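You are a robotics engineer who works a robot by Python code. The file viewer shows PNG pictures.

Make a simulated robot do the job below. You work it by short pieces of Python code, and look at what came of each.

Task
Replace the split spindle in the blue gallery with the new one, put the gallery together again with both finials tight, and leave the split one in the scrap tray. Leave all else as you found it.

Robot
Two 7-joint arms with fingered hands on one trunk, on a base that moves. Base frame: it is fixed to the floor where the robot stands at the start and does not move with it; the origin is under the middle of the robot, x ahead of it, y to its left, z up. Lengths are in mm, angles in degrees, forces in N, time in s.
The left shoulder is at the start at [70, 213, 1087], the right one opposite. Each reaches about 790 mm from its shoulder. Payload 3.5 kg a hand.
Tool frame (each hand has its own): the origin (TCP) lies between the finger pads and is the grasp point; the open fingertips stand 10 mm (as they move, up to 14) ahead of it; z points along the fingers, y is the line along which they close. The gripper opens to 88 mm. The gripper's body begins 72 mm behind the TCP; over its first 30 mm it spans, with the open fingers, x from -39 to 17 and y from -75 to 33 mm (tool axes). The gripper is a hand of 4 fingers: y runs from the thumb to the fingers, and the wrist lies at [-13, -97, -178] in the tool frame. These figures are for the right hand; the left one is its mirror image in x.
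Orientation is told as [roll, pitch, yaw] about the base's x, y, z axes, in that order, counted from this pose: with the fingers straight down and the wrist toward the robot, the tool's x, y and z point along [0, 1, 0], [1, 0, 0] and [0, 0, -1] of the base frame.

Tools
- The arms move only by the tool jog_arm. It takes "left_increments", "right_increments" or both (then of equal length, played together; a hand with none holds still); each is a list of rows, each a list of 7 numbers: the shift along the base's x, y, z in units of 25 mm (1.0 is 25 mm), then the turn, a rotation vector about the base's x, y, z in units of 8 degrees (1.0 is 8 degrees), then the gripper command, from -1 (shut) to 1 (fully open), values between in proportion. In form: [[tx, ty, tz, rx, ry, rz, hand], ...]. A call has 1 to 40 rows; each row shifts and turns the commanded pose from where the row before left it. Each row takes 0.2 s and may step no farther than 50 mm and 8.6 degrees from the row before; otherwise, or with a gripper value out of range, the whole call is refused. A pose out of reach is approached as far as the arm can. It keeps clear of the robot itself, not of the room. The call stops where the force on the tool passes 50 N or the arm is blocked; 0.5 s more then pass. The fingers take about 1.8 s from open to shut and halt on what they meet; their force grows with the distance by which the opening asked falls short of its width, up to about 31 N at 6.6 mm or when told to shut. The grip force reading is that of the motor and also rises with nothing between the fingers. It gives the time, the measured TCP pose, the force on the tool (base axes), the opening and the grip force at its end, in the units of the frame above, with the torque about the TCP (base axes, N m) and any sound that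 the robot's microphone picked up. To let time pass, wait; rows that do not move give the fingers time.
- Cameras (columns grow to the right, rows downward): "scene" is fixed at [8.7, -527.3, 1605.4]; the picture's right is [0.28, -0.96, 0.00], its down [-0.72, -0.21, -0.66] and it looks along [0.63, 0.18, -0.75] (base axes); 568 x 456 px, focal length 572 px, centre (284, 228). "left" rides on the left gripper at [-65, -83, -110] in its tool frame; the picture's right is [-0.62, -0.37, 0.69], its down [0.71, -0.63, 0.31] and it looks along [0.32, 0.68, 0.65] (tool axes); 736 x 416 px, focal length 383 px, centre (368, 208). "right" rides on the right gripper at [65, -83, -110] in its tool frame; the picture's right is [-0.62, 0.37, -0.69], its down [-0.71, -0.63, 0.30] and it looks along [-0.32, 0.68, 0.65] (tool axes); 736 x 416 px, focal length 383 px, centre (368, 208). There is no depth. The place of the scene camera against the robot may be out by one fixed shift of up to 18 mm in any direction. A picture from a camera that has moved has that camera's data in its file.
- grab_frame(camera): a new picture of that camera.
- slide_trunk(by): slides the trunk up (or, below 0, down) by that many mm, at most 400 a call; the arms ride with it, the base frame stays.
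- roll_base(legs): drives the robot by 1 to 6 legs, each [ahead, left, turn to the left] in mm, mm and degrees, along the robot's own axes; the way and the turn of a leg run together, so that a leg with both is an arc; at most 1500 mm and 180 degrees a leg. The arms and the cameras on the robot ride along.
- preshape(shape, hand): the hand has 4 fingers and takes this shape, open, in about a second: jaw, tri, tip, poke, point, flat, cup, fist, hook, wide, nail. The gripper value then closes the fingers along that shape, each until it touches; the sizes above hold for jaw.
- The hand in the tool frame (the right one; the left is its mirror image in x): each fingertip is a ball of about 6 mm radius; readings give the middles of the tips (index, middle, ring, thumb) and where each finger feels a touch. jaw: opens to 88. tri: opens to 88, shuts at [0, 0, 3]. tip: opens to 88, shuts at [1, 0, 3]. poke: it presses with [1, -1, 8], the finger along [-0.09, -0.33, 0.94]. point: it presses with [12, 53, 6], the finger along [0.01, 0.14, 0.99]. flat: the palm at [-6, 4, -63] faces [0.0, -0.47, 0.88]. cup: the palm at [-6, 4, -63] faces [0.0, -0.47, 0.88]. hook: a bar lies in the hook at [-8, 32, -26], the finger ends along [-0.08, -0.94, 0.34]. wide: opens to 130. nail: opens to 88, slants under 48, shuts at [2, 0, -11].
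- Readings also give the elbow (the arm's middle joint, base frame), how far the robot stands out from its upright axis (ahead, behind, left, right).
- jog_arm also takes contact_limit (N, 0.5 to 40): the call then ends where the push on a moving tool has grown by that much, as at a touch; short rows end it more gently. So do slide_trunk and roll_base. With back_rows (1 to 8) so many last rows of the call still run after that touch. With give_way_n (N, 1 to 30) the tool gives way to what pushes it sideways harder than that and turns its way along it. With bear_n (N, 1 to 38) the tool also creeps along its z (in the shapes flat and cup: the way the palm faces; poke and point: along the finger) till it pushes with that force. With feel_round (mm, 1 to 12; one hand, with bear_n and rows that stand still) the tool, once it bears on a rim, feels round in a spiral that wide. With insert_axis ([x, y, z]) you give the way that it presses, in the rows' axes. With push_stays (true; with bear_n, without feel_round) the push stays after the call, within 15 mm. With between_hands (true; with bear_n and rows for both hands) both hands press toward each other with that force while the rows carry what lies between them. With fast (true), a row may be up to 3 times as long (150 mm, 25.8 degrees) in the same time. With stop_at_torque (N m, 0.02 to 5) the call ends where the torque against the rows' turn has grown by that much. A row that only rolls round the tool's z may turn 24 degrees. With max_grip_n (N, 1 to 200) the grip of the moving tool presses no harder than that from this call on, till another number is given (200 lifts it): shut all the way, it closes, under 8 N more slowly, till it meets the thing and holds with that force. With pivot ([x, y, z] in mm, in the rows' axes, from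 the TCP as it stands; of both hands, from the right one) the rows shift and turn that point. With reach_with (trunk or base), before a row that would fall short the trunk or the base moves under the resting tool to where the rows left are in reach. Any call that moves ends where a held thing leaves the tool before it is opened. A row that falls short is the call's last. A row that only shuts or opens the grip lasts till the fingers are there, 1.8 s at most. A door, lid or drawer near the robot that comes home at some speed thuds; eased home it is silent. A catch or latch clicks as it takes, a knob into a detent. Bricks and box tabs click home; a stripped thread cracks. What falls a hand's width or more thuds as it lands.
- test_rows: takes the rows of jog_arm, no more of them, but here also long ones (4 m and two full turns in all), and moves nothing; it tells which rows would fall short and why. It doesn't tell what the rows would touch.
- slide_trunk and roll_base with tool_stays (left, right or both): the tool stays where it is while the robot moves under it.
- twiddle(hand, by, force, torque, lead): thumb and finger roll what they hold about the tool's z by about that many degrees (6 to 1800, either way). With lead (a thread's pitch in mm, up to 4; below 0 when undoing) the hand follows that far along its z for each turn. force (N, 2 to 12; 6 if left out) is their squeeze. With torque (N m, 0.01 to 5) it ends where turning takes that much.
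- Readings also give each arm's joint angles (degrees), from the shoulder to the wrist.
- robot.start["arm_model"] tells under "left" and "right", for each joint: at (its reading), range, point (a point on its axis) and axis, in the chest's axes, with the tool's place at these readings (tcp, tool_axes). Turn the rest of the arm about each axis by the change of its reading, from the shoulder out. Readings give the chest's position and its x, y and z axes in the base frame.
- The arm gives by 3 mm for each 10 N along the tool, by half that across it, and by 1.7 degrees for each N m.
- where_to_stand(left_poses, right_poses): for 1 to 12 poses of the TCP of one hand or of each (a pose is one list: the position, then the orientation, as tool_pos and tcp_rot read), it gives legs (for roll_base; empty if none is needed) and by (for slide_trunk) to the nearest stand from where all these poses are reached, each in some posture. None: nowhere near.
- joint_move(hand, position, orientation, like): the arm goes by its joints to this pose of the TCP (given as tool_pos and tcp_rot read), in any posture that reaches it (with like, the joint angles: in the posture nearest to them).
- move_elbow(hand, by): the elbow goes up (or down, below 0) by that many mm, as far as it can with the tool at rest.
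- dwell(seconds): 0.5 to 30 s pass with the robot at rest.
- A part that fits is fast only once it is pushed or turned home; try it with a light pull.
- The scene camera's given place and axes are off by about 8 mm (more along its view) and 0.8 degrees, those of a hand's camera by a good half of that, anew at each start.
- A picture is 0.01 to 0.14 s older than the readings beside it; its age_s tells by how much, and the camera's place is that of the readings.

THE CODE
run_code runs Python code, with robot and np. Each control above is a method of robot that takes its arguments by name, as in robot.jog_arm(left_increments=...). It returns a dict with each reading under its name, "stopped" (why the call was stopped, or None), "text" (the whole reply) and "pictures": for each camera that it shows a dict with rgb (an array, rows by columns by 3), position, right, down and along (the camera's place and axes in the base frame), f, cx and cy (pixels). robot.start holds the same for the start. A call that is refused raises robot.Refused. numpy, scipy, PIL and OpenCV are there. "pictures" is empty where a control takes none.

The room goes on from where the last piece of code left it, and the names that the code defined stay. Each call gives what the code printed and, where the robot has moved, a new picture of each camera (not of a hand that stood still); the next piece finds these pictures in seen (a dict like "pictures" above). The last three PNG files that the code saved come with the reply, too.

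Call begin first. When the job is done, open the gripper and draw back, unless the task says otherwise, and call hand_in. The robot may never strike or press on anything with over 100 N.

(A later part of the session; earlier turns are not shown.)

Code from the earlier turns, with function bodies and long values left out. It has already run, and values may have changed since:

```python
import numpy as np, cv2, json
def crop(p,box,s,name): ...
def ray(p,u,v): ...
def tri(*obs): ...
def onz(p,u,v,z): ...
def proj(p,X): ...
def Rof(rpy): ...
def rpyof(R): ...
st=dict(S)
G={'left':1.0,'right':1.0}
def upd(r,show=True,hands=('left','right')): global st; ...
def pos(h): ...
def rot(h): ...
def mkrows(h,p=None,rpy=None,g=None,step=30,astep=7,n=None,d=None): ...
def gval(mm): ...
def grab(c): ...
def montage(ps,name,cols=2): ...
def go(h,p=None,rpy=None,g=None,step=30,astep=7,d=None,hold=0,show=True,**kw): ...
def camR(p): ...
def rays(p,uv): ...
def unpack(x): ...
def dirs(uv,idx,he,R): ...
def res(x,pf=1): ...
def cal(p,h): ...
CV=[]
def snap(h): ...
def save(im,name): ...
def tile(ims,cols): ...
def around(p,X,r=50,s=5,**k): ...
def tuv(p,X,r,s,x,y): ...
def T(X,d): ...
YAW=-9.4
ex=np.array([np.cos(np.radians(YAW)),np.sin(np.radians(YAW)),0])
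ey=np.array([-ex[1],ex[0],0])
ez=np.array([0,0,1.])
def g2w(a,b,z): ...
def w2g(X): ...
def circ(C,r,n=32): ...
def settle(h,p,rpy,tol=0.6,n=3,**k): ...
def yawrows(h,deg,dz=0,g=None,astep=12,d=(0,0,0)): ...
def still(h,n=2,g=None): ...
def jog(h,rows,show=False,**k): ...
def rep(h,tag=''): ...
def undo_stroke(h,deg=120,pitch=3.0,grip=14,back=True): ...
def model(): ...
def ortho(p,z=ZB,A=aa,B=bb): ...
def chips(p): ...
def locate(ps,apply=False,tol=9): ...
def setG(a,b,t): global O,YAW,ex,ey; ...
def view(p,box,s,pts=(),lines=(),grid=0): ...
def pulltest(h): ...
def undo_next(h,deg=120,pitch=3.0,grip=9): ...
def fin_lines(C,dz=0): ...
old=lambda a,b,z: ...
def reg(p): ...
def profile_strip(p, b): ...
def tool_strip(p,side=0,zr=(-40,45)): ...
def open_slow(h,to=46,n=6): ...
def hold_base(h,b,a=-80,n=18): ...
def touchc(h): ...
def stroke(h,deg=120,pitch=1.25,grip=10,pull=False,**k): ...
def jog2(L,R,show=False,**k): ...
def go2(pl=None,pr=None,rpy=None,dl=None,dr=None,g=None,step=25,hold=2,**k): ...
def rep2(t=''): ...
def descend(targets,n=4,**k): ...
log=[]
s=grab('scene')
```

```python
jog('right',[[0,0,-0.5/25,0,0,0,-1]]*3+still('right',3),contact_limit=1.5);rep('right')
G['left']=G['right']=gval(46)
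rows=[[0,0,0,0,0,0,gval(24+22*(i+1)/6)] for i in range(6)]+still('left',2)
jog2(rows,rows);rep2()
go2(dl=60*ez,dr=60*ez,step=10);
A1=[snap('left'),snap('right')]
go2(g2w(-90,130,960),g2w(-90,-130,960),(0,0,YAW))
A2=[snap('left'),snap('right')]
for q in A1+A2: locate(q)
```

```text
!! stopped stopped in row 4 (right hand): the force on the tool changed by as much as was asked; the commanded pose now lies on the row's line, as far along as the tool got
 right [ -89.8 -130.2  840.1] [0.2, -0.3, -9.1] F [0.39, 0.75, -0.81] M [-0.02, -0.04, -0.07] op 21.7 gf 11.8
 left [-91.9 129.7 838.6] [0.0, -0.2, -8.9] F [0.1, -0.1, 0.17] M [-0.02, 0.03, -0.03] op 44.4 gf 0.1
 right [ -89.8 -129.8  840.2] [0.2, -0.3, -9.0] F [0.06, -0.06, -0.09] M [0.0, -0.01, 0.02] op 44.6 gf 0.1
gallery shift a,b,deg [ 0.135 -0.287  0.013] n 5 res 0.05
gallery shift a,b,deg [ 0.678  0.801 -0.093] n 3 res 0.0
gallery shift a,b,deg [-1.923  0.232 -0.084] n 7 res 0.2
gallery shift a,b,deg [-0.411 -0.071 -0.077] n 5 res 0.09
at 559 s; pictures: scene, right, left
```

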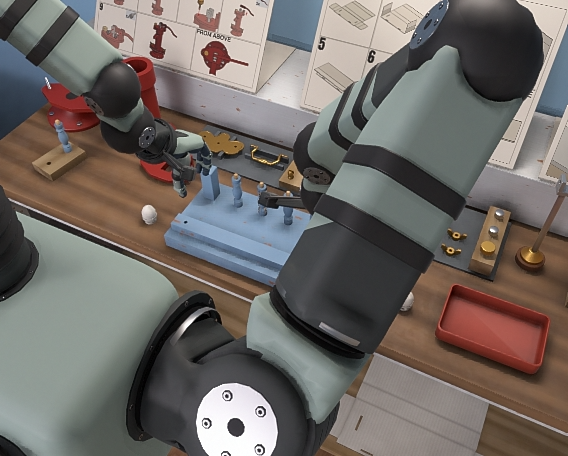

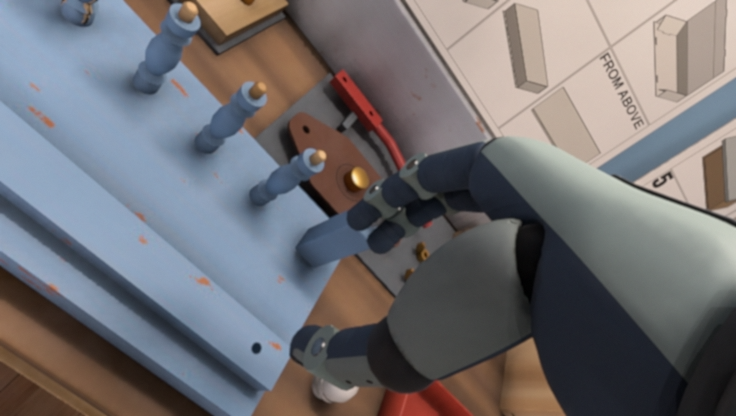

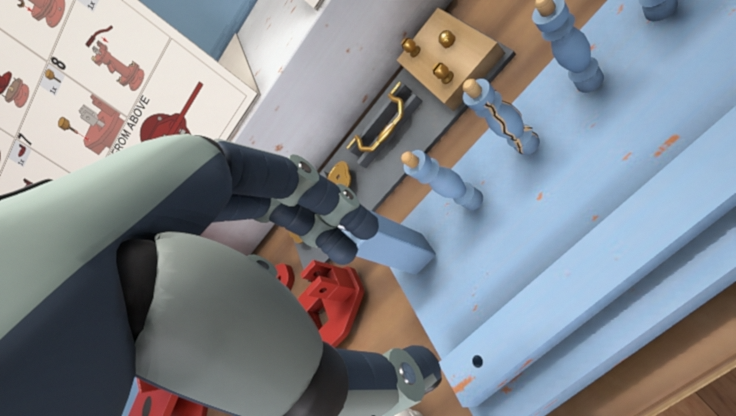

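```python
def strip(p,C,z0=800,z1=935,w=18,s=6):
    C=np.array(C,float).copy();C[2]=0;n=p['position']-C;n[2]=0;n/=np.linalg.norm(n);t=np.array([-n[1],n[0],0])
    q,z=np.meshgrid(np.arange(-w,w,1/s),np.arange(z1,z0,-1/s))
    X=C+q[...,None]*t+z[...,None]*ez;r=X-p['position'];zz=r@p['along']
    im=cv2.remap(p['rgb'],(p['cx']+p['f']*(r@p['right'])/zz-.5).astype(np.float32),(p['cy']+p['f']*(r@p['down'])/zz-.5).astype(np.float32),cv2.INTER_CUBIC)
    for zz in range(int(np.ceil(z0/10)*10),int(z1),10):
        y=int((z1-zz)*s);cv2.line(im,(0,y),(10,y),(0,255,0),1);cv2.line(im,(int(w*s),y-4),(int(w*s),y+4),(0,255,0),1);cv2.putText(im,str(zz),(12,y+4),0,.4,(0,255,0),1)
    cv2.putText(im,'%.0f'%np.degrees(np.arctan2(t@ey,t@ex)),(5,15),0,.5,(255,0,0),1)
    return im
go('right',g2w(-60,-200,990),(0,0,YAW),show=False)
go('left',g2w(-95,90,905),(0,-25,YAW-15),hold=2,show=False)
B1=reg(snap('left'))
save(np.hstack([strip(B1,g2w(0,b,0)) for b in (104,52,0)]+[strip(reg(A2[0]),g2w(0,b,0)) for b in (104,52)]),'a.png')
```

```text
gallery shift a,b,deg [ 0.208 -0.472  0.071] n 3 res 0.05
gallery shift a,b,deg [-1.923  0.232 -0.084] n 7 res 0.2
gallery shift a,b,deg [-1.923  0.232 -0.084] n 7 res 0.2
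at 562 s; pictures: scene, right, left, a.png
```

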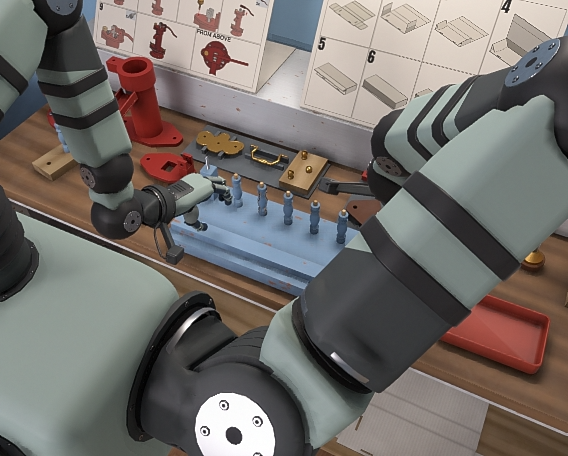

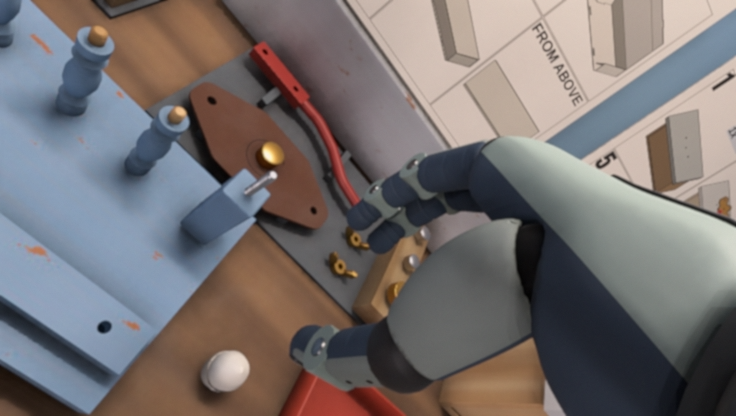

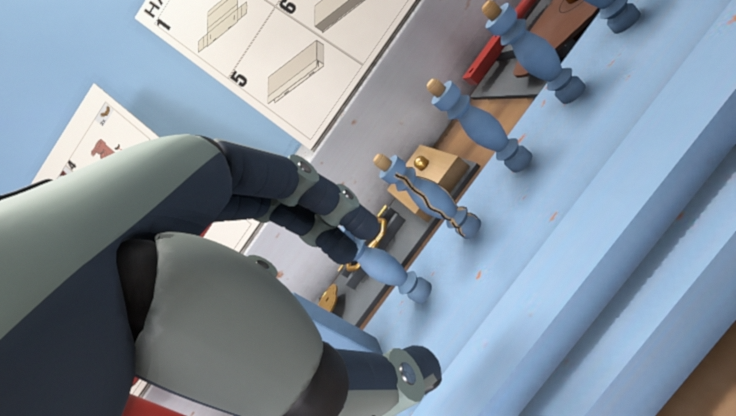

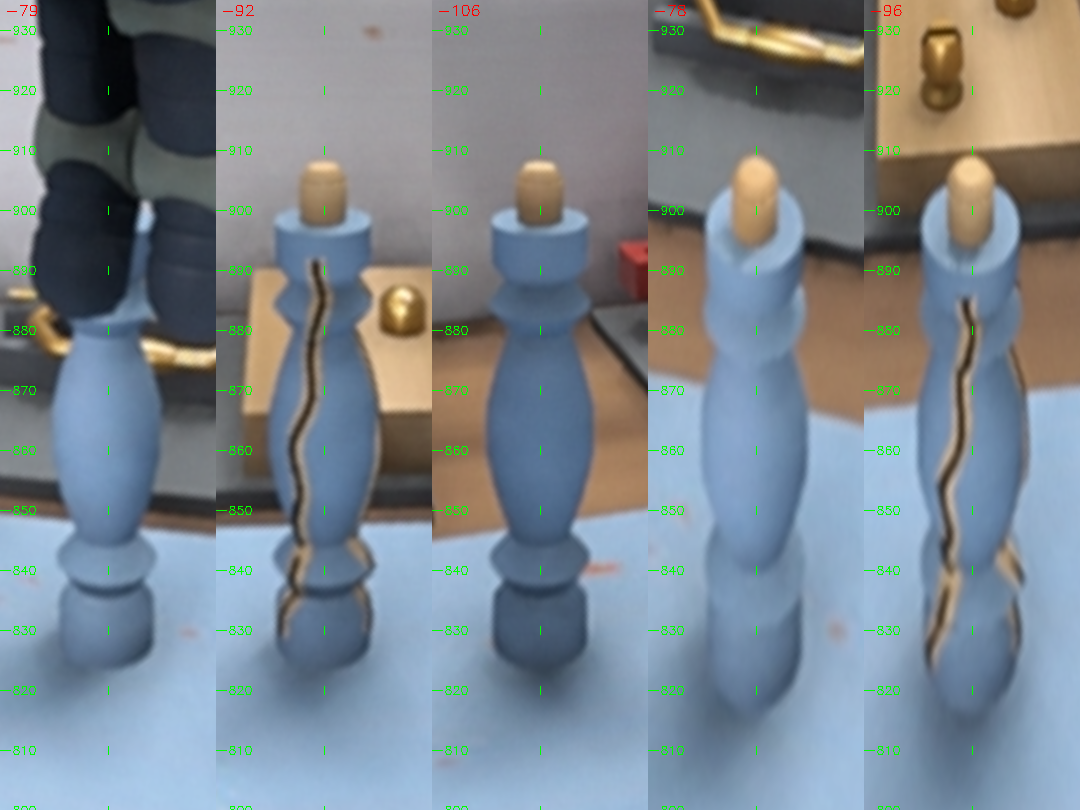

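```python
go('left',g2w(-110,110,1000),(0,0,YAW),show=False)
go('left',g2w(-130,470,1000),(0,0,YAW),hold=2,show=False);N1=snap('left');rep('left')
go('right',g2w(0,52,975),(0,0,YAW),g=gval(40),hold=2,show=False);rep('right');print(st['right_joint angles'])
p=snap('right');locate(p);save(around(p,g2w(0,52,880),110,4,lines=model()[4:9]),'a.png')
```

```text
left [-130.3  471.8  996.5] [-0.3, 0.0, -8.9] F [-0.17, -0.1, -0.03] M [-0.01, -0.01, 0.01] op 44.6 gf 0.1
 right [ -2.4  52.8 976.7] [-0.1, 0.2, -8.5] F [0.14, 0.28, 0.11] M [0.02, -0.02, 0.0] op 40.2 gf 0.0
[124.0, -12.9, 44.0, 87.3, 44.5, 0.9, 10.9]
few chips 1
at 570 s; pictures: scene, right, left, a.png
```

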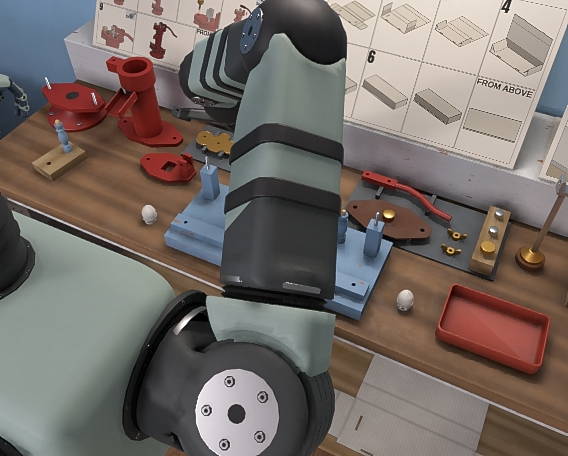

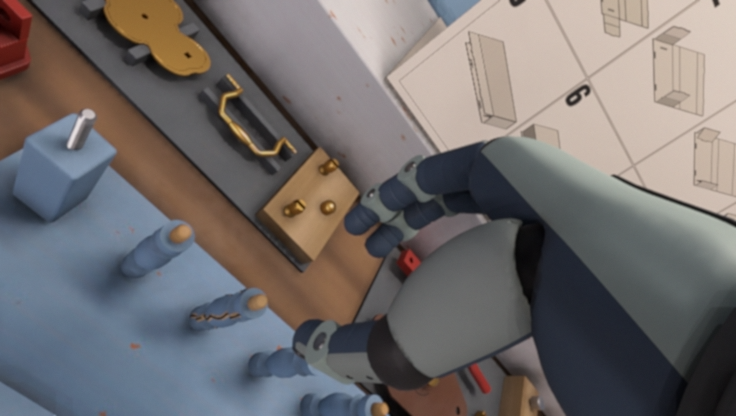

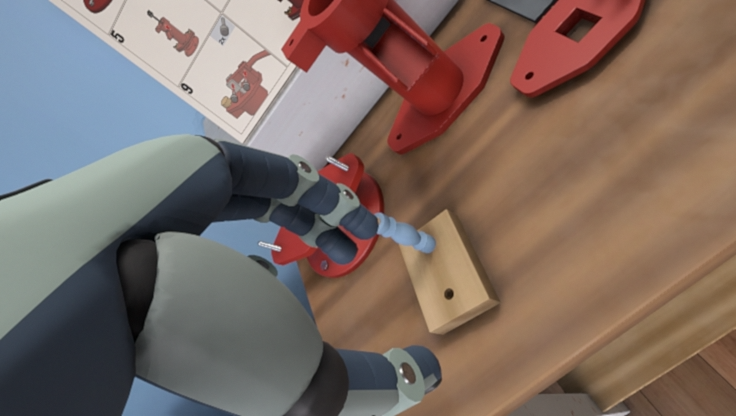

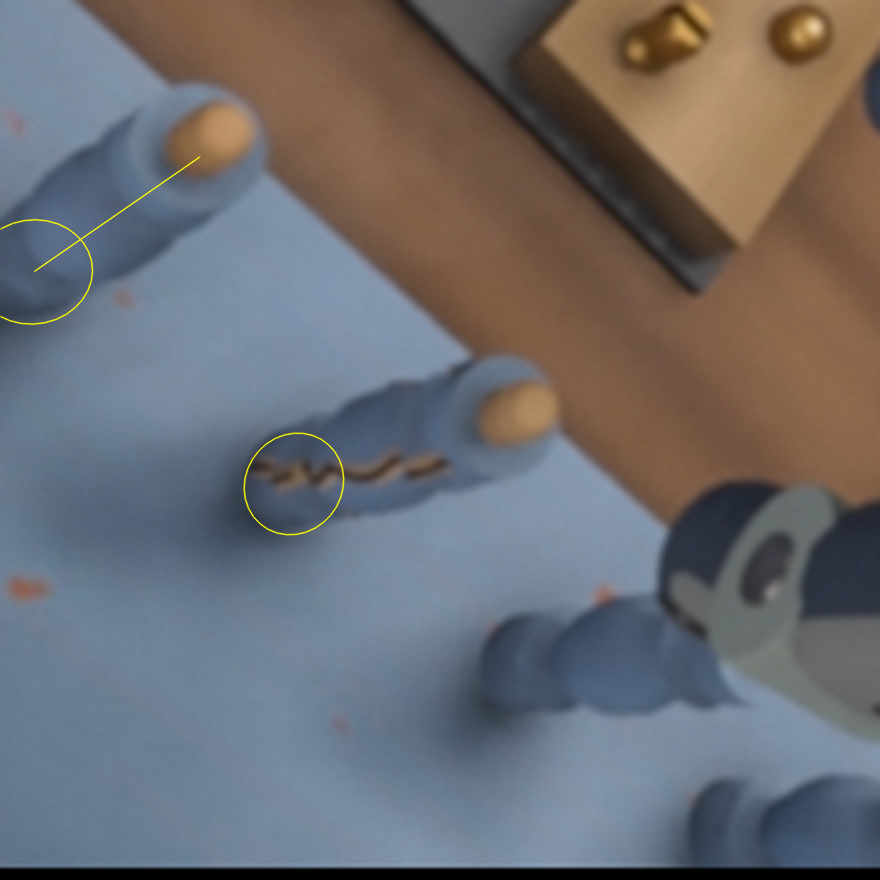

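```python
descend({'right':g2w(0.3,52.6,868)},n=5,contact_limit=2.5);rep('right')
p=snap('right');save(around(p,g2w(0,52,870),110,4,lines=model()[4:9]),'a.png')
jog('right',still('right',4,-1),max_grip_n=6);rep('right','grip');print(st.get('right_touch'),st['right_fingertips'])
```

```text
right estimated at [  0.2  52.4 868.3]
 right [ -0.1  51.5 869.6] [-0.1, 0.2, -8.5] F [-0.29, 0.34, 0.12] M [0.0, 0.02, 0.03] op 40.2 gf 0.0
grip right [  0.   51.7 869.7] [-0.1, 0.2, -8.5] F [0.11, 0.07, 0.22] M [0.0, 0.0, -0.01] op 11.8 gf 6.2
[[5.0, 6.9, 3.3], [-5.3, 7.4, 3.5], None, [0.4, -8.1, 1.1]] [[6.6, 10.8, 3.2], [-7.0, 10.8, 2.8], [-20.9, -5.3, -51.4], [-0.2, -12.4, 2.0]]
at 581 s; pictures: scene, right, a.png
```

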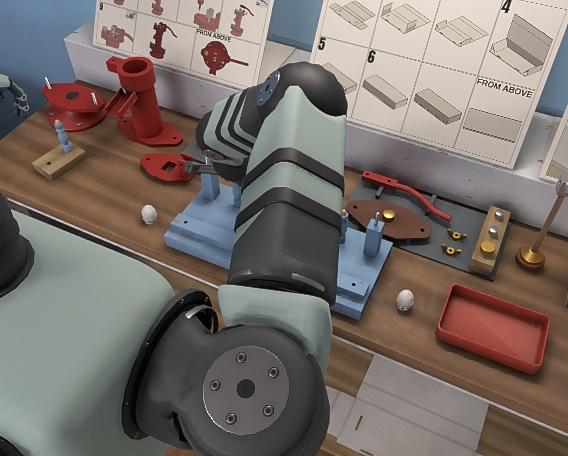

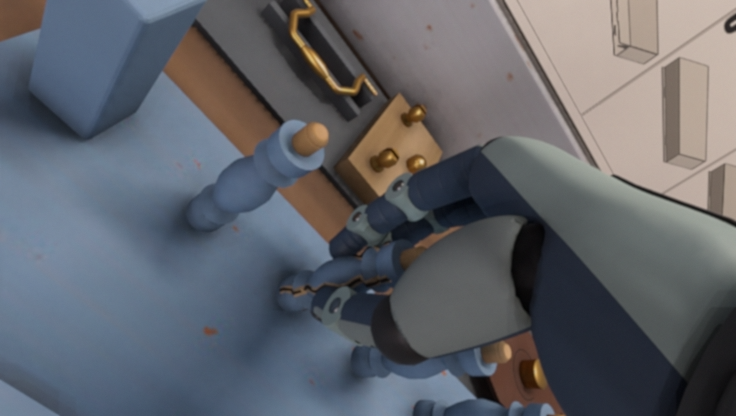

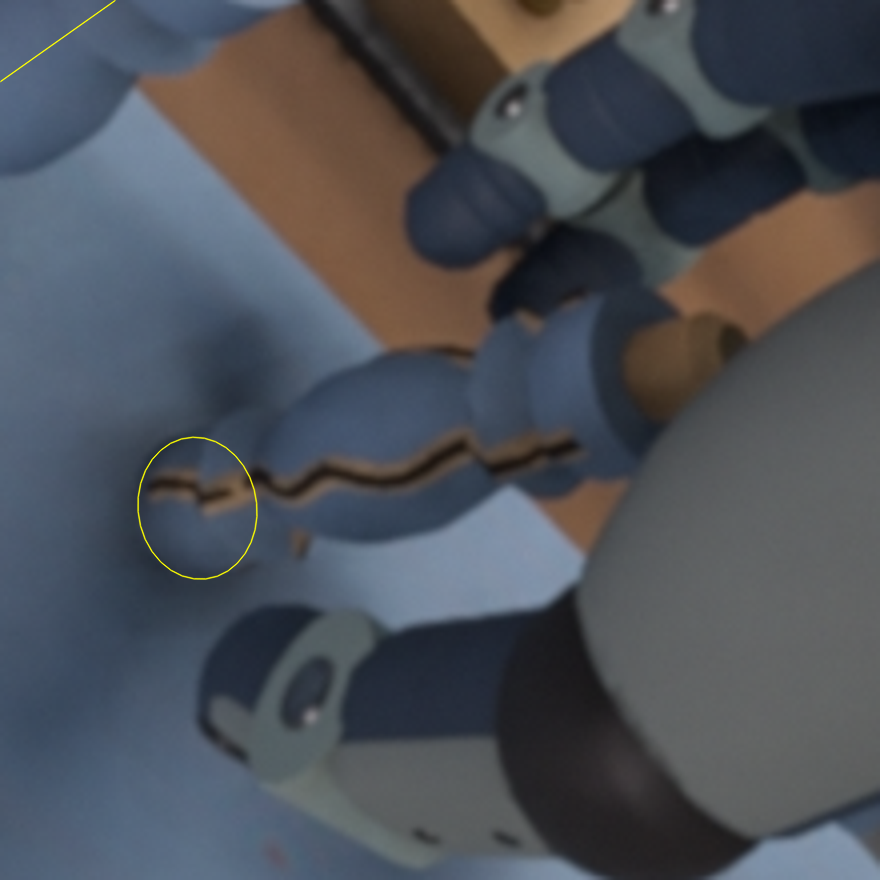

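```python
pg=snap('right')
for i in range(4):
    go('right',d=4*ez,step=1.5,hold=3,show=False,contact_limit=4);rep('right')
    if st['stopped']: break
p=snap('right');save(np.hstack([view(q,(230,200,450,360),3.5) for q in (pg,p)]),'a.png');print(st.get('right_touch'))
```

```text
right [  0.2  51.9 872.1] [-0.1, 0.2, -8.5] F [-0.13, 0.1, -0.08] M [0.01, 0.03, 0.04] op 11.2 gf 5.6
 right [  0.7  52.1 875.4] [-0.1, 0.2, -8.5] F [-0.13, 0.01, -0.23] M [-0.05, -0.01, 0.03] op 11.2 gf 5.4
 right [ -0.   52.6 880.3] [-0.1, 0.2, -8.5] F [0.1, 0.0, -0.23] M [0.0, 0.01, -0.01] op 11.2 gf 6.1
 right [  0.5  52.8 883. ] [-0.1, 0.2, -8.5] F [0.32, 0.04, 0.18] M [0.02, 0.01, 0.01] op 11.2 gf 5.9
[[5.0, 7.3, 3.1], [-5.3, 7.6, 3.0], None, [-0.9, -9.2, 2.3]]
at 586 s; pictures: scene, right, a.png
```

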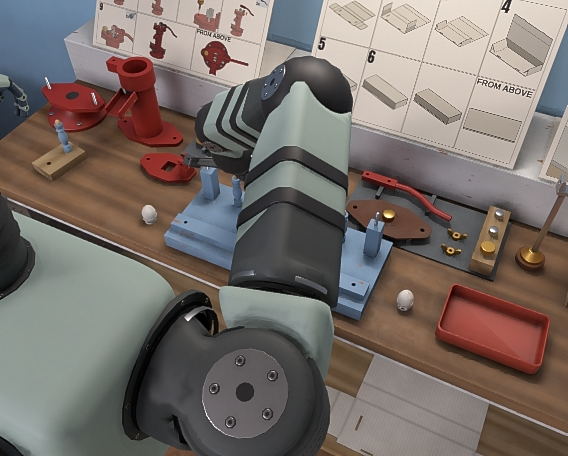

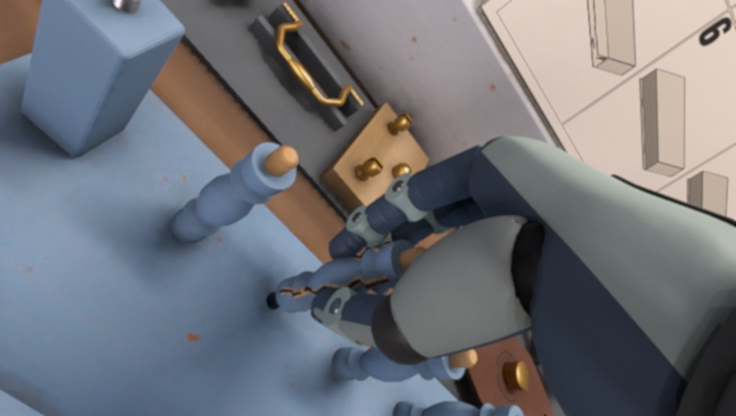

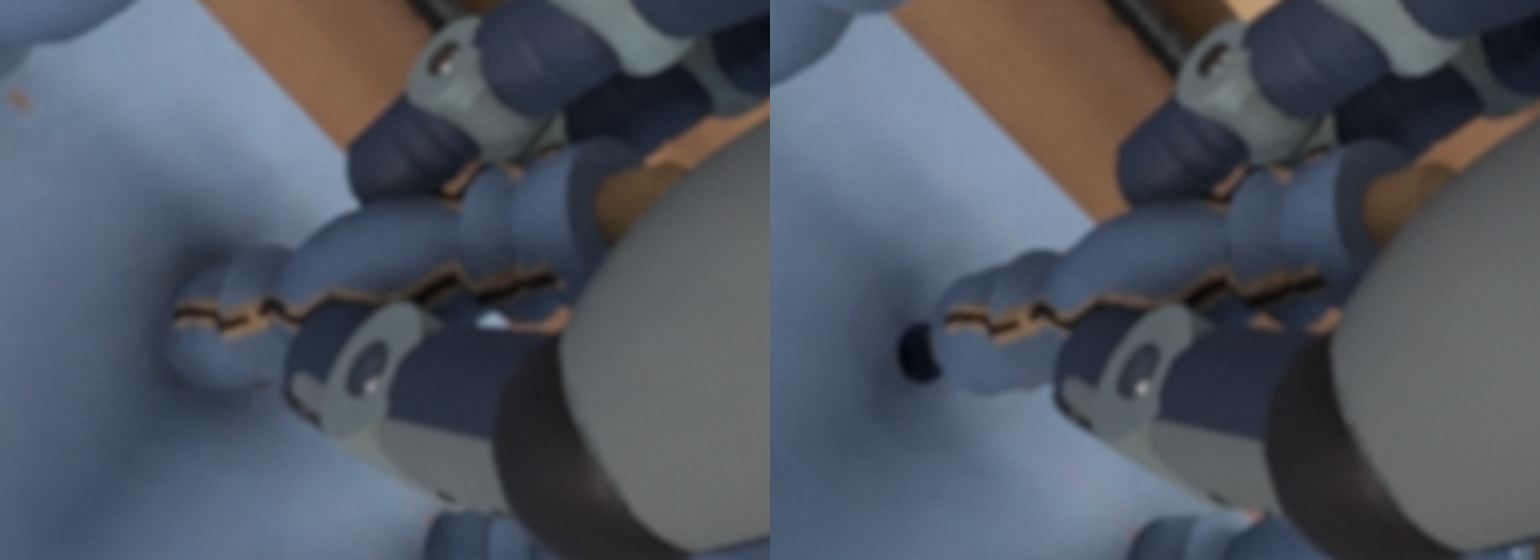

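```python
go('right',d=[0,0,110],step=10,show=False,contact_limit=5)
p=snap('right');locate(p)
T1=tri((CV[13],122,36),(CV[14],276,207),(CV[15],297,228),(CV[24],325,250));print(w2g(T1[0]),T1[1])
zr=T1[0][2]
for uv in [(122,36),(241,160),(175,221),(20,72)]: print('tray',w2g(onz(CV[13],*uv,zr)))
print('plunger',w2g(onz(CV[13],267,84,810)),'box',w2g(onz(CV[13],277,158,860)),w2g(onz(CV[13],277,158,830)))
go('right',g2w(-70,-330,990),(0,0,YAW),step=20,hold=2,show=False);rep('right')
```

```text
few chips 1
[  -8.868 -312.875  827.475] [1.8, 1.0, 1.1, 0.4]
tray [  -6.631 -312.34   827.475]
tray [  -8.527 -464.661  827.475]
tray [-106.592 -464.513  827.475]
tray [ -99.557 -308.701  827.475]
plunger [ 117.697 -419.155  810.   ] box [   1.718 -486.333  860.   ] [  27.781 -489.519  830.   ]
 right [ -72.7 -330.2  989.7] [-0.2, 0.2, -9.0] F [-0.11, 0.13, -0.53] M [-0.02, 0.03, -0.01] op 11.2 gf 5.8
at 596 s; pictures: scene, right
```

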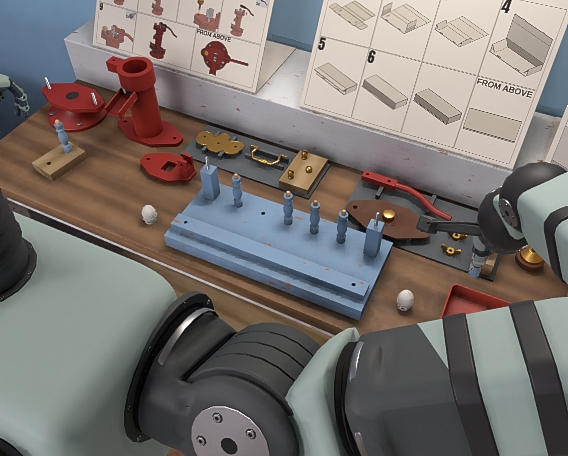

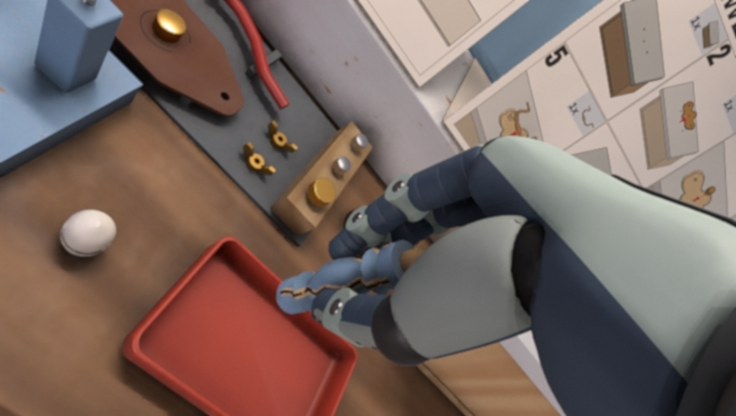

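```python
tgt=g2w(-57,-380,900)
r=robot.test_rows(right_increments=mkrows('right',tgt,(50,0,YAW))+[[0,0,-1,0,0,0,-1]]*3);print(r['text'])
if 'fall short' not in r['text']:
    go('right',g2w(-57,-380,950),(50,0,YAW),step=15,astep=5,hold=2,show=False);rep('right');print(st['right_elbow'])
    go('right',g2w(-57,-380,875),(50,0,YAW),step=10,hold=2,show=False,contact_limit=4);rep('right');print(st['right_elbow'])
```

```text
every row is in reach
right fingertips at the last pose, as now bent (base frame): [[570.0, -674.0, 829.0], [569.0, -683.0, 818.0], [546.0, -734.0, 844.0], [546.0, -676.0, 824.0]]
 right [ -54.8 -376.5  950.7] [50.1, -0.3, -9.0] F [0.11, 0.18, -0.08] M [0.0, 0.02, 0.01] op 11.2 gf 6.0
[202.2, -734.6, 1217.2]
 right [ -58.4 -382.9  874.2] [50.0, 0.4, -9.0] F [-0.42, 0.02, 0.23] M [-0.02, 0.01, 0.0] op 11.3 gf 6.4
[243.1, -726.9, 1179.3]
at 604 s; pictures: scene, right
```

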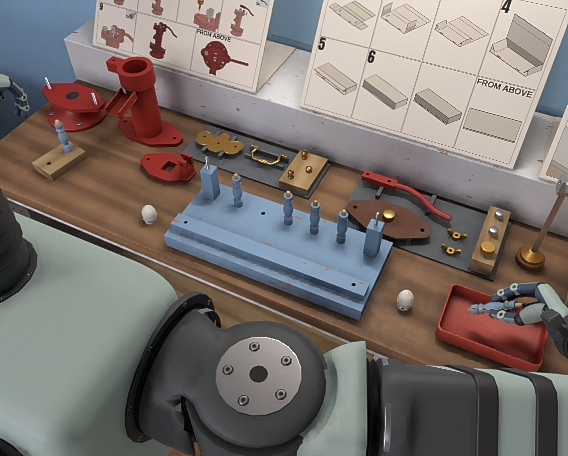

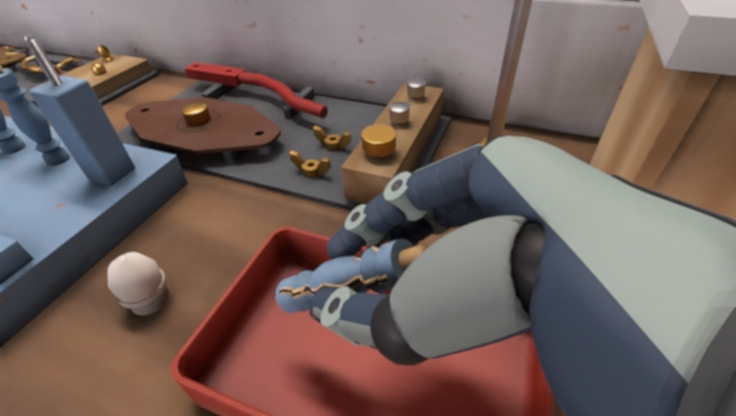

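```python
go('right',g2w(-57,-380,852),(56,0,YAW),step=6,astep=3,hold=2,show=False,contact_limit=3);rep('right')
jog('right',[[0,0,-1/25,0,0,0,-1]]*24,contact_limit=1.5)
jog('right',still('right',3));rep('right');print(st.get('right_touch'))
p1=snap('right')
open_slow('right',to=36);rep('right');p2=snap('right')
save(np.vstack([p1['rgb'],p2['rgb']]),'a.png')
```

```text
right [ -57.7 -380.9  852.4] [56.3, -0.2, -8.9] F [0.3, 0.02, -0.48] M [0.01, 0.02, 0.01] op 11.3 gf 5.6
 right [ -56.5 -378.8  827.7] [56.3, -0.2, -9.0] F [0.1, -0.15, 0.93] M [0.02, -0.01, 0.01] op 11.6 gf 6.3
[[4.7, 6.2, 3.9], [-4.6, 6.8, 2.7], None, [0.1, -9.4, 1.2]]
 right [ -56.5 -378.8  827.4] [56.3, -0.2, -9.1] F [-0.01, -0.24, 0.26] M [0.03, -0.03, 0.02] op 35.2 gf 0.0
at 614 s; pictures: scene, right, a.png
```

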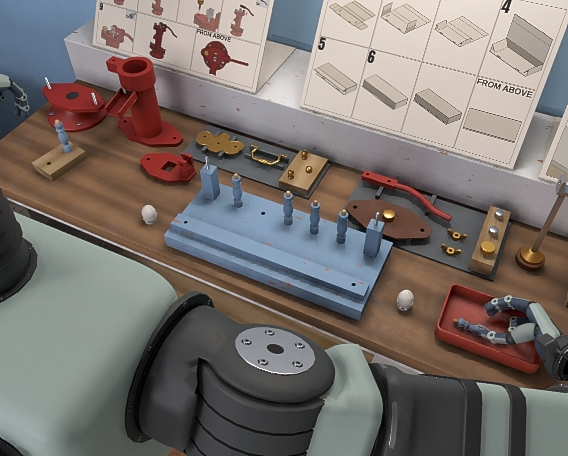

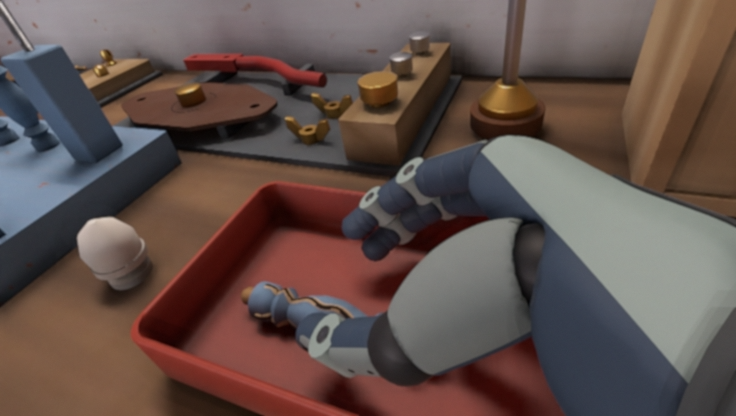

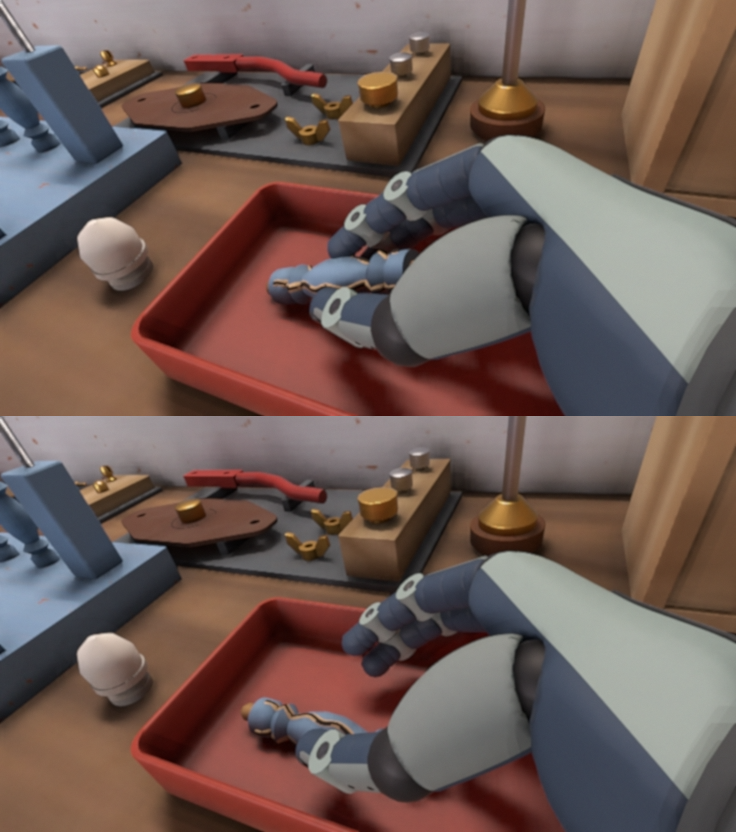

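```python
go('right',d=[0,0,120],step=12,show=False,contact_limit=5)
go('right',g2w(-80,-290,990),(0,0,YAW),step=20,astep=6,hold=2,show=False);rep('right')
NS=[]
for P,o in [(g2w(-110,520,985),(0,0,YAW)),(g2w(-110,570,970),(0,0,YAW-45)),(g2w(-120,540,930),(0,-20,YAW-10))]:
    go('left',P,o,hold=2,show=False);rep('left');NS.append(snap('left'))
montage([N1]+NS,'a.png')
```

```text
right [ -77.8 -289.9  991. ] [0.0, -0.3, -9.0] F [0.19, -0.26, -0.15] M [0.0, -0.04, -0.02] op 35.2 gf 0.0
 left [-109.4  518.3  986.6] [0.1, 0.1, -8.9] F [0.59, 0.27, -0.17] M [-0.04, -0.02, 0.02] op 44.6 gf 0.0
 left [-109.8  570.9  969.8] [-0.2, -0.2, -54.0] F [0.32, -0.11, 0.19] M [-0.03, -0.05, 0.02] op 44.6 gf 0.0
 left [-120.9  540.4  930.9] [0.1, -19.9, -18.5] F [0.07, -0.13, 0.19] M [0.02, 0.0, 0.06] op 44.6 gf 0.1
at 627 s; pictures: scene, right, left, a.png
```

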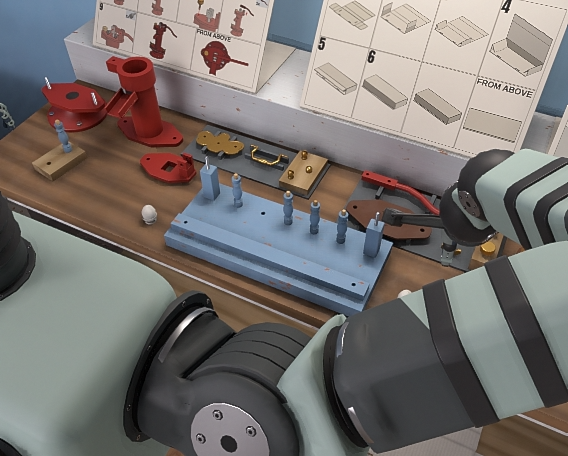

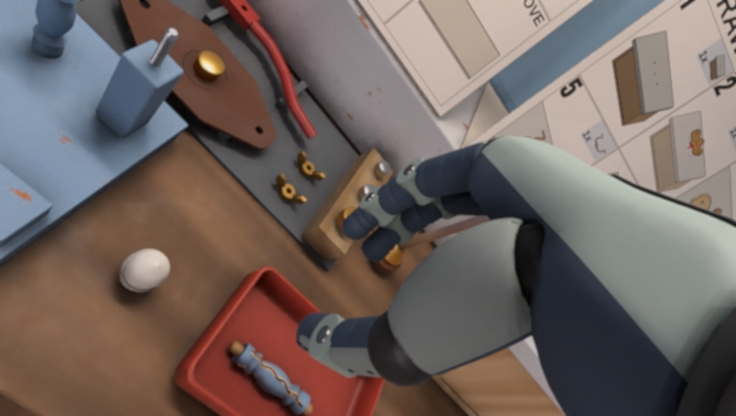

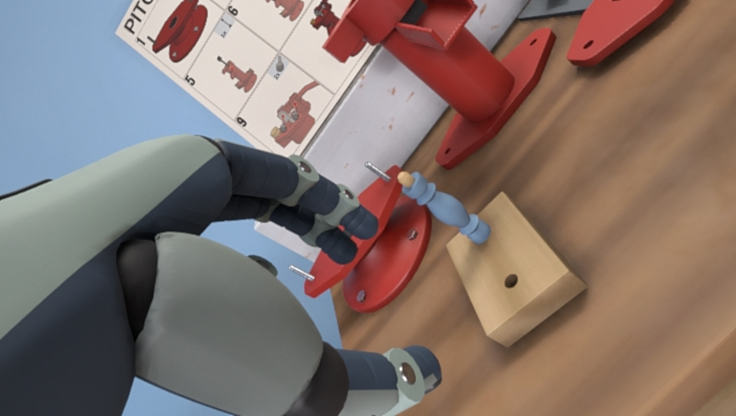

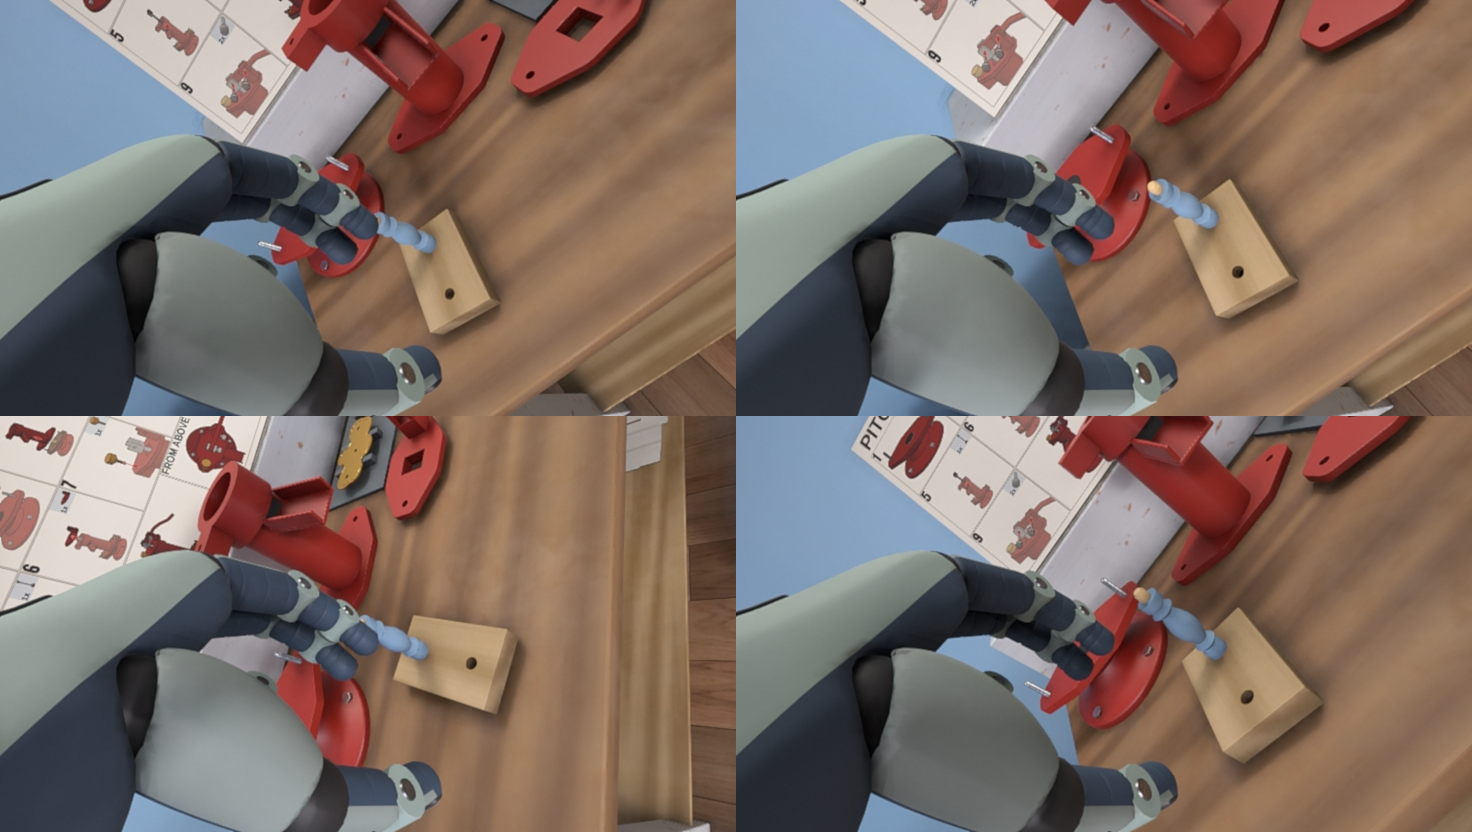

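```python
NV_=[N1]+NS
H=tri((NV_[0],449.5,294),(NV_[1],502,272),(NV_[2],471.5,247),(NV_[3],511,281));print('hole',w2g(H[0]),H[1])
Bs=tri((NV_[0],427,245),(NV_[1],472,218.5),(NV_[2],419,235),(NV_[3],480.5,235));print('base',w2g(Bs[0]),Bs[1])
Tp=tri((NV_[1],418,187),(NV_[3],403.5,178),(CV[1],345.5,176));print('top',w2g(Tp[0]),Tp[1])
print('stud',w2g(tri((NV_[0],328,160),(NV_[1],356,129),(NV_[3],366,164))[0]))
print('spout',w2g(tri((NV_[2],333,69),(NV_[3],477,8))[0]),w2g(tri((NV_[2],326,104),(NV_[3],447,48))[0]))
C=(Bs[0]+Tp[0])/2
save(np.hstack([strip(q,C) for q in NV_]),'a.png');print(w2g(C))
```

```text
hole [-57.109 518.488 820.901] [1.3, 1.3, 1.1, 0.6]
base [ -7.99  509.477 822.164] [0.9, 0.9, 1.3, 0.3]
top [ -9.218 508.439 897.081] [0.9, 0.6, 0.9]
stud [110.442 524.93  881.646]
spout [ 41.326 386.264 909.652] [ 41.096 419.41  909.362]
[ -8.604 508.958 859.623]
at 627 s; pictures: a.png
```

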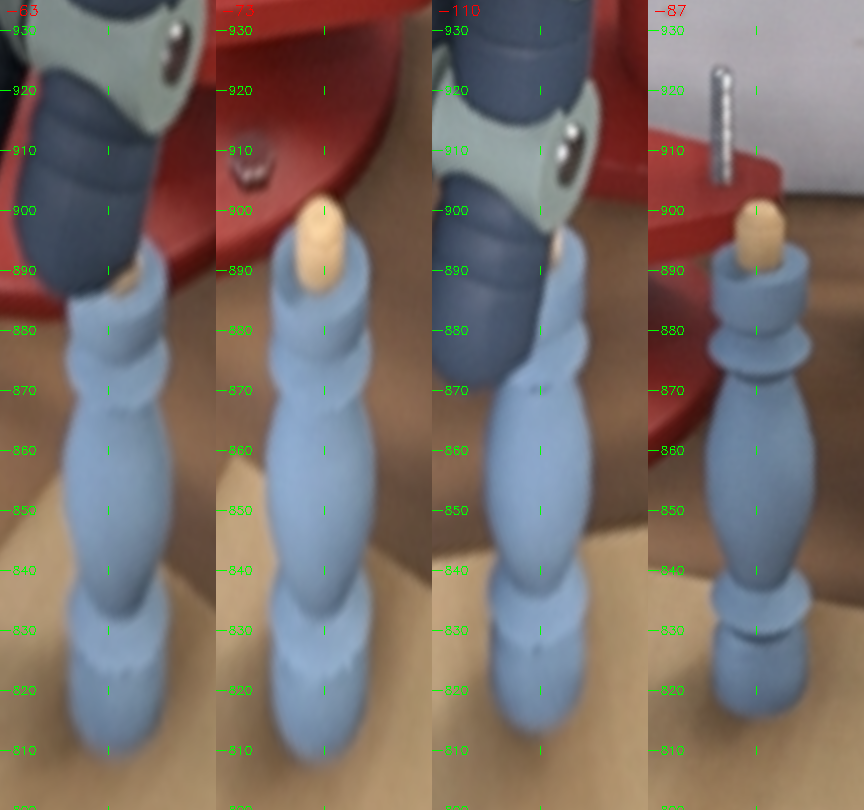

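```python
NSP=g2w(-8.6,509,0)
go('left',g2w(-100,520,960),(0,0,YAW),g=gval(38),show=False)
go('left',NSP+950*ez,(0,0,YAW),hold=2,show=False);rep('left')
descend({'left':NSP+859.5*ez},n=5,contact_limit=2.5);rep('left')
p=snap('left');save(around(p,NSP+860*ez,110,4,lines=[circ(NSP+821*ez,8),circ(NSP+891*ez,8),[NSP+821*ez,NSP+901*ez]]),'a.png')
```

```text
left [ -8.7 508.6 949.3] [0.0, 0.0, -9.1] F [-0.22, 0.02, -0.29] M [-0.01, 0.03, -0.02] op 38.3 gf 0.0
left estimated at [ -8.6 509.  859.4]
 left [ -8.4 508.8 859.1] [0.0, 0.0, -9.1] F [0.35, -0.05, -0.04] M [-0.01, 0.03, -0.02] op 38.3 gf 0.1
at 636 s; pictures: scene, left, a.png
```

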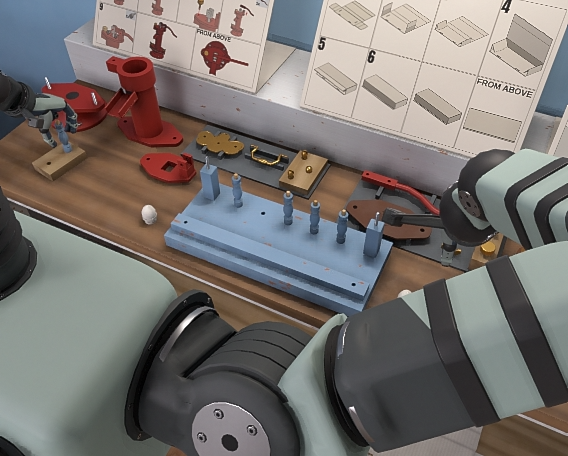

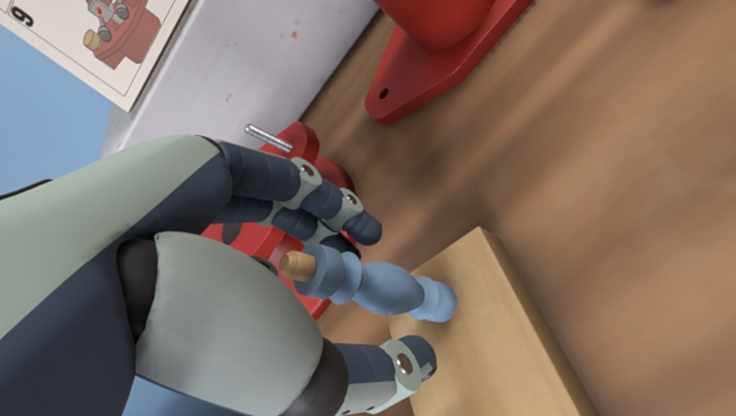

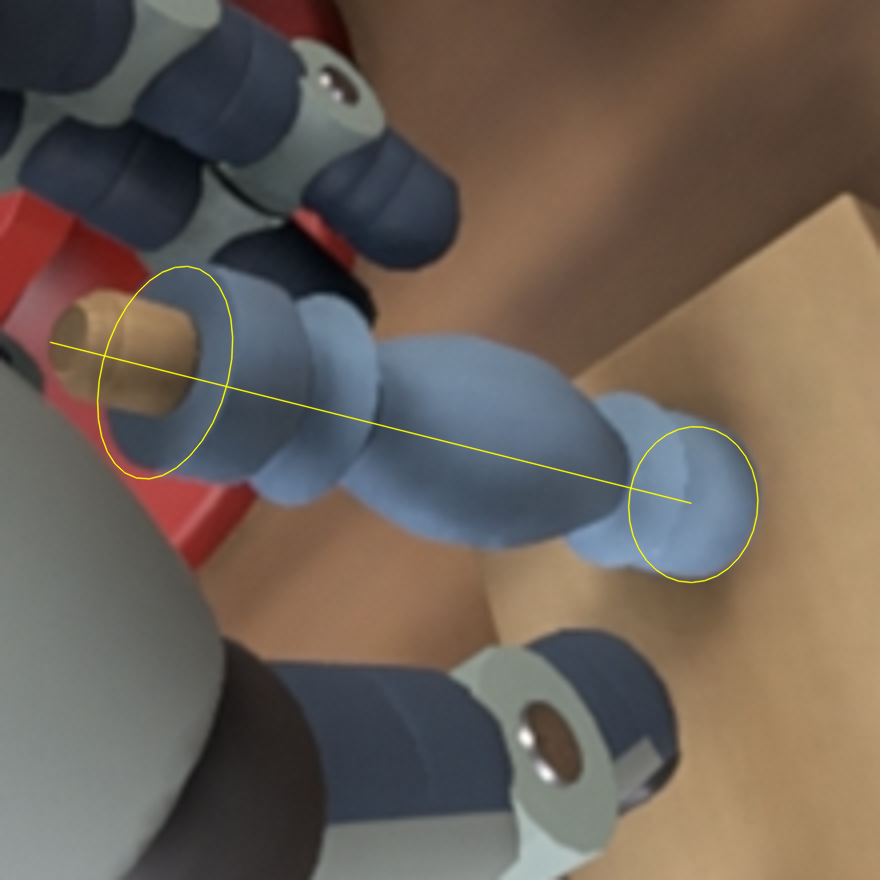

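```python
pn0=p
jog('left',still('left',4,-1),max_grip_n=7);rep('left','grip');print(st.get('left_touch'))
jog('left',still('left',4,-1),max_grip_n=9);rep('left','grip');print(st.get('left_touch'))
pn1=snap('left')
for i in range(4):
    go('left',d=5*ez,step=1.5,hold=3,show=False,contact_limit=4);rep('left')
    if st['stopped']: break
pn2=snap('left');print(st.get('left_touch'))
save(np.vstack([view(q,(260,220,490,360),4) for q in (pn0,pn1,pn2)]),'a.png')
```

```text
grip left [ -8.4 508.9 859.1] [0.0, 0.0, -9.1] F [0.23, 0.02, 0.18] M [-0.02, -0.01, -0.02] op 10.7 gf 7.2
[[-5.6, 8.1, 3.4], [5.2, 5.6, 3.8], None, [-1.0, -7.8, 1.2]]
grip left [ -8.5 508.9 859.3] [0.0, 0.0, -9.1] F [0.0, 0.14, 0.09] M [0.0, -0.01, 0.03] op 9.4 gf 6.0
[[-5.8, 9.8, 4.2], [3.6, 5.7, 3.3], None, [-0.2, -7.1, 2.9]]
 left [ -9.7 508.8 864.2] [0.0, 0.0, -9.1] F [0.25, 0.06, -0.21] M [-0.01, -0.03, -0.02] op 9.5 gf 6.0
 left [ -7.9 509.3 869. ] [0.0, 0.0, -9.1] F [0.1, 0.15, -0.37] M [-0.01, 0.02, 0.01] op 9.4 gf 6.3
 left [ -8.4 509.6 872.6] [0.0, 0.0, -9.1] F [-0.09, 0.45, 0.03] M [0.0, -0.03, -0.01] op 9.1 gf 6.2
 left [ -7.1 508.9 876.6] [0.0, 0.0, -9.1] F [0.37, 0.43, -0.21] M [-0.04, -0.01, -0.02] op 9.1 gf 6.3
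[[-5.7, 8.2, 2.5], [3.4, 4.8, 3.0], None, [-1.7, -7.9, 3.1]]
at 646 s; pictures: scene, left, a.png
```

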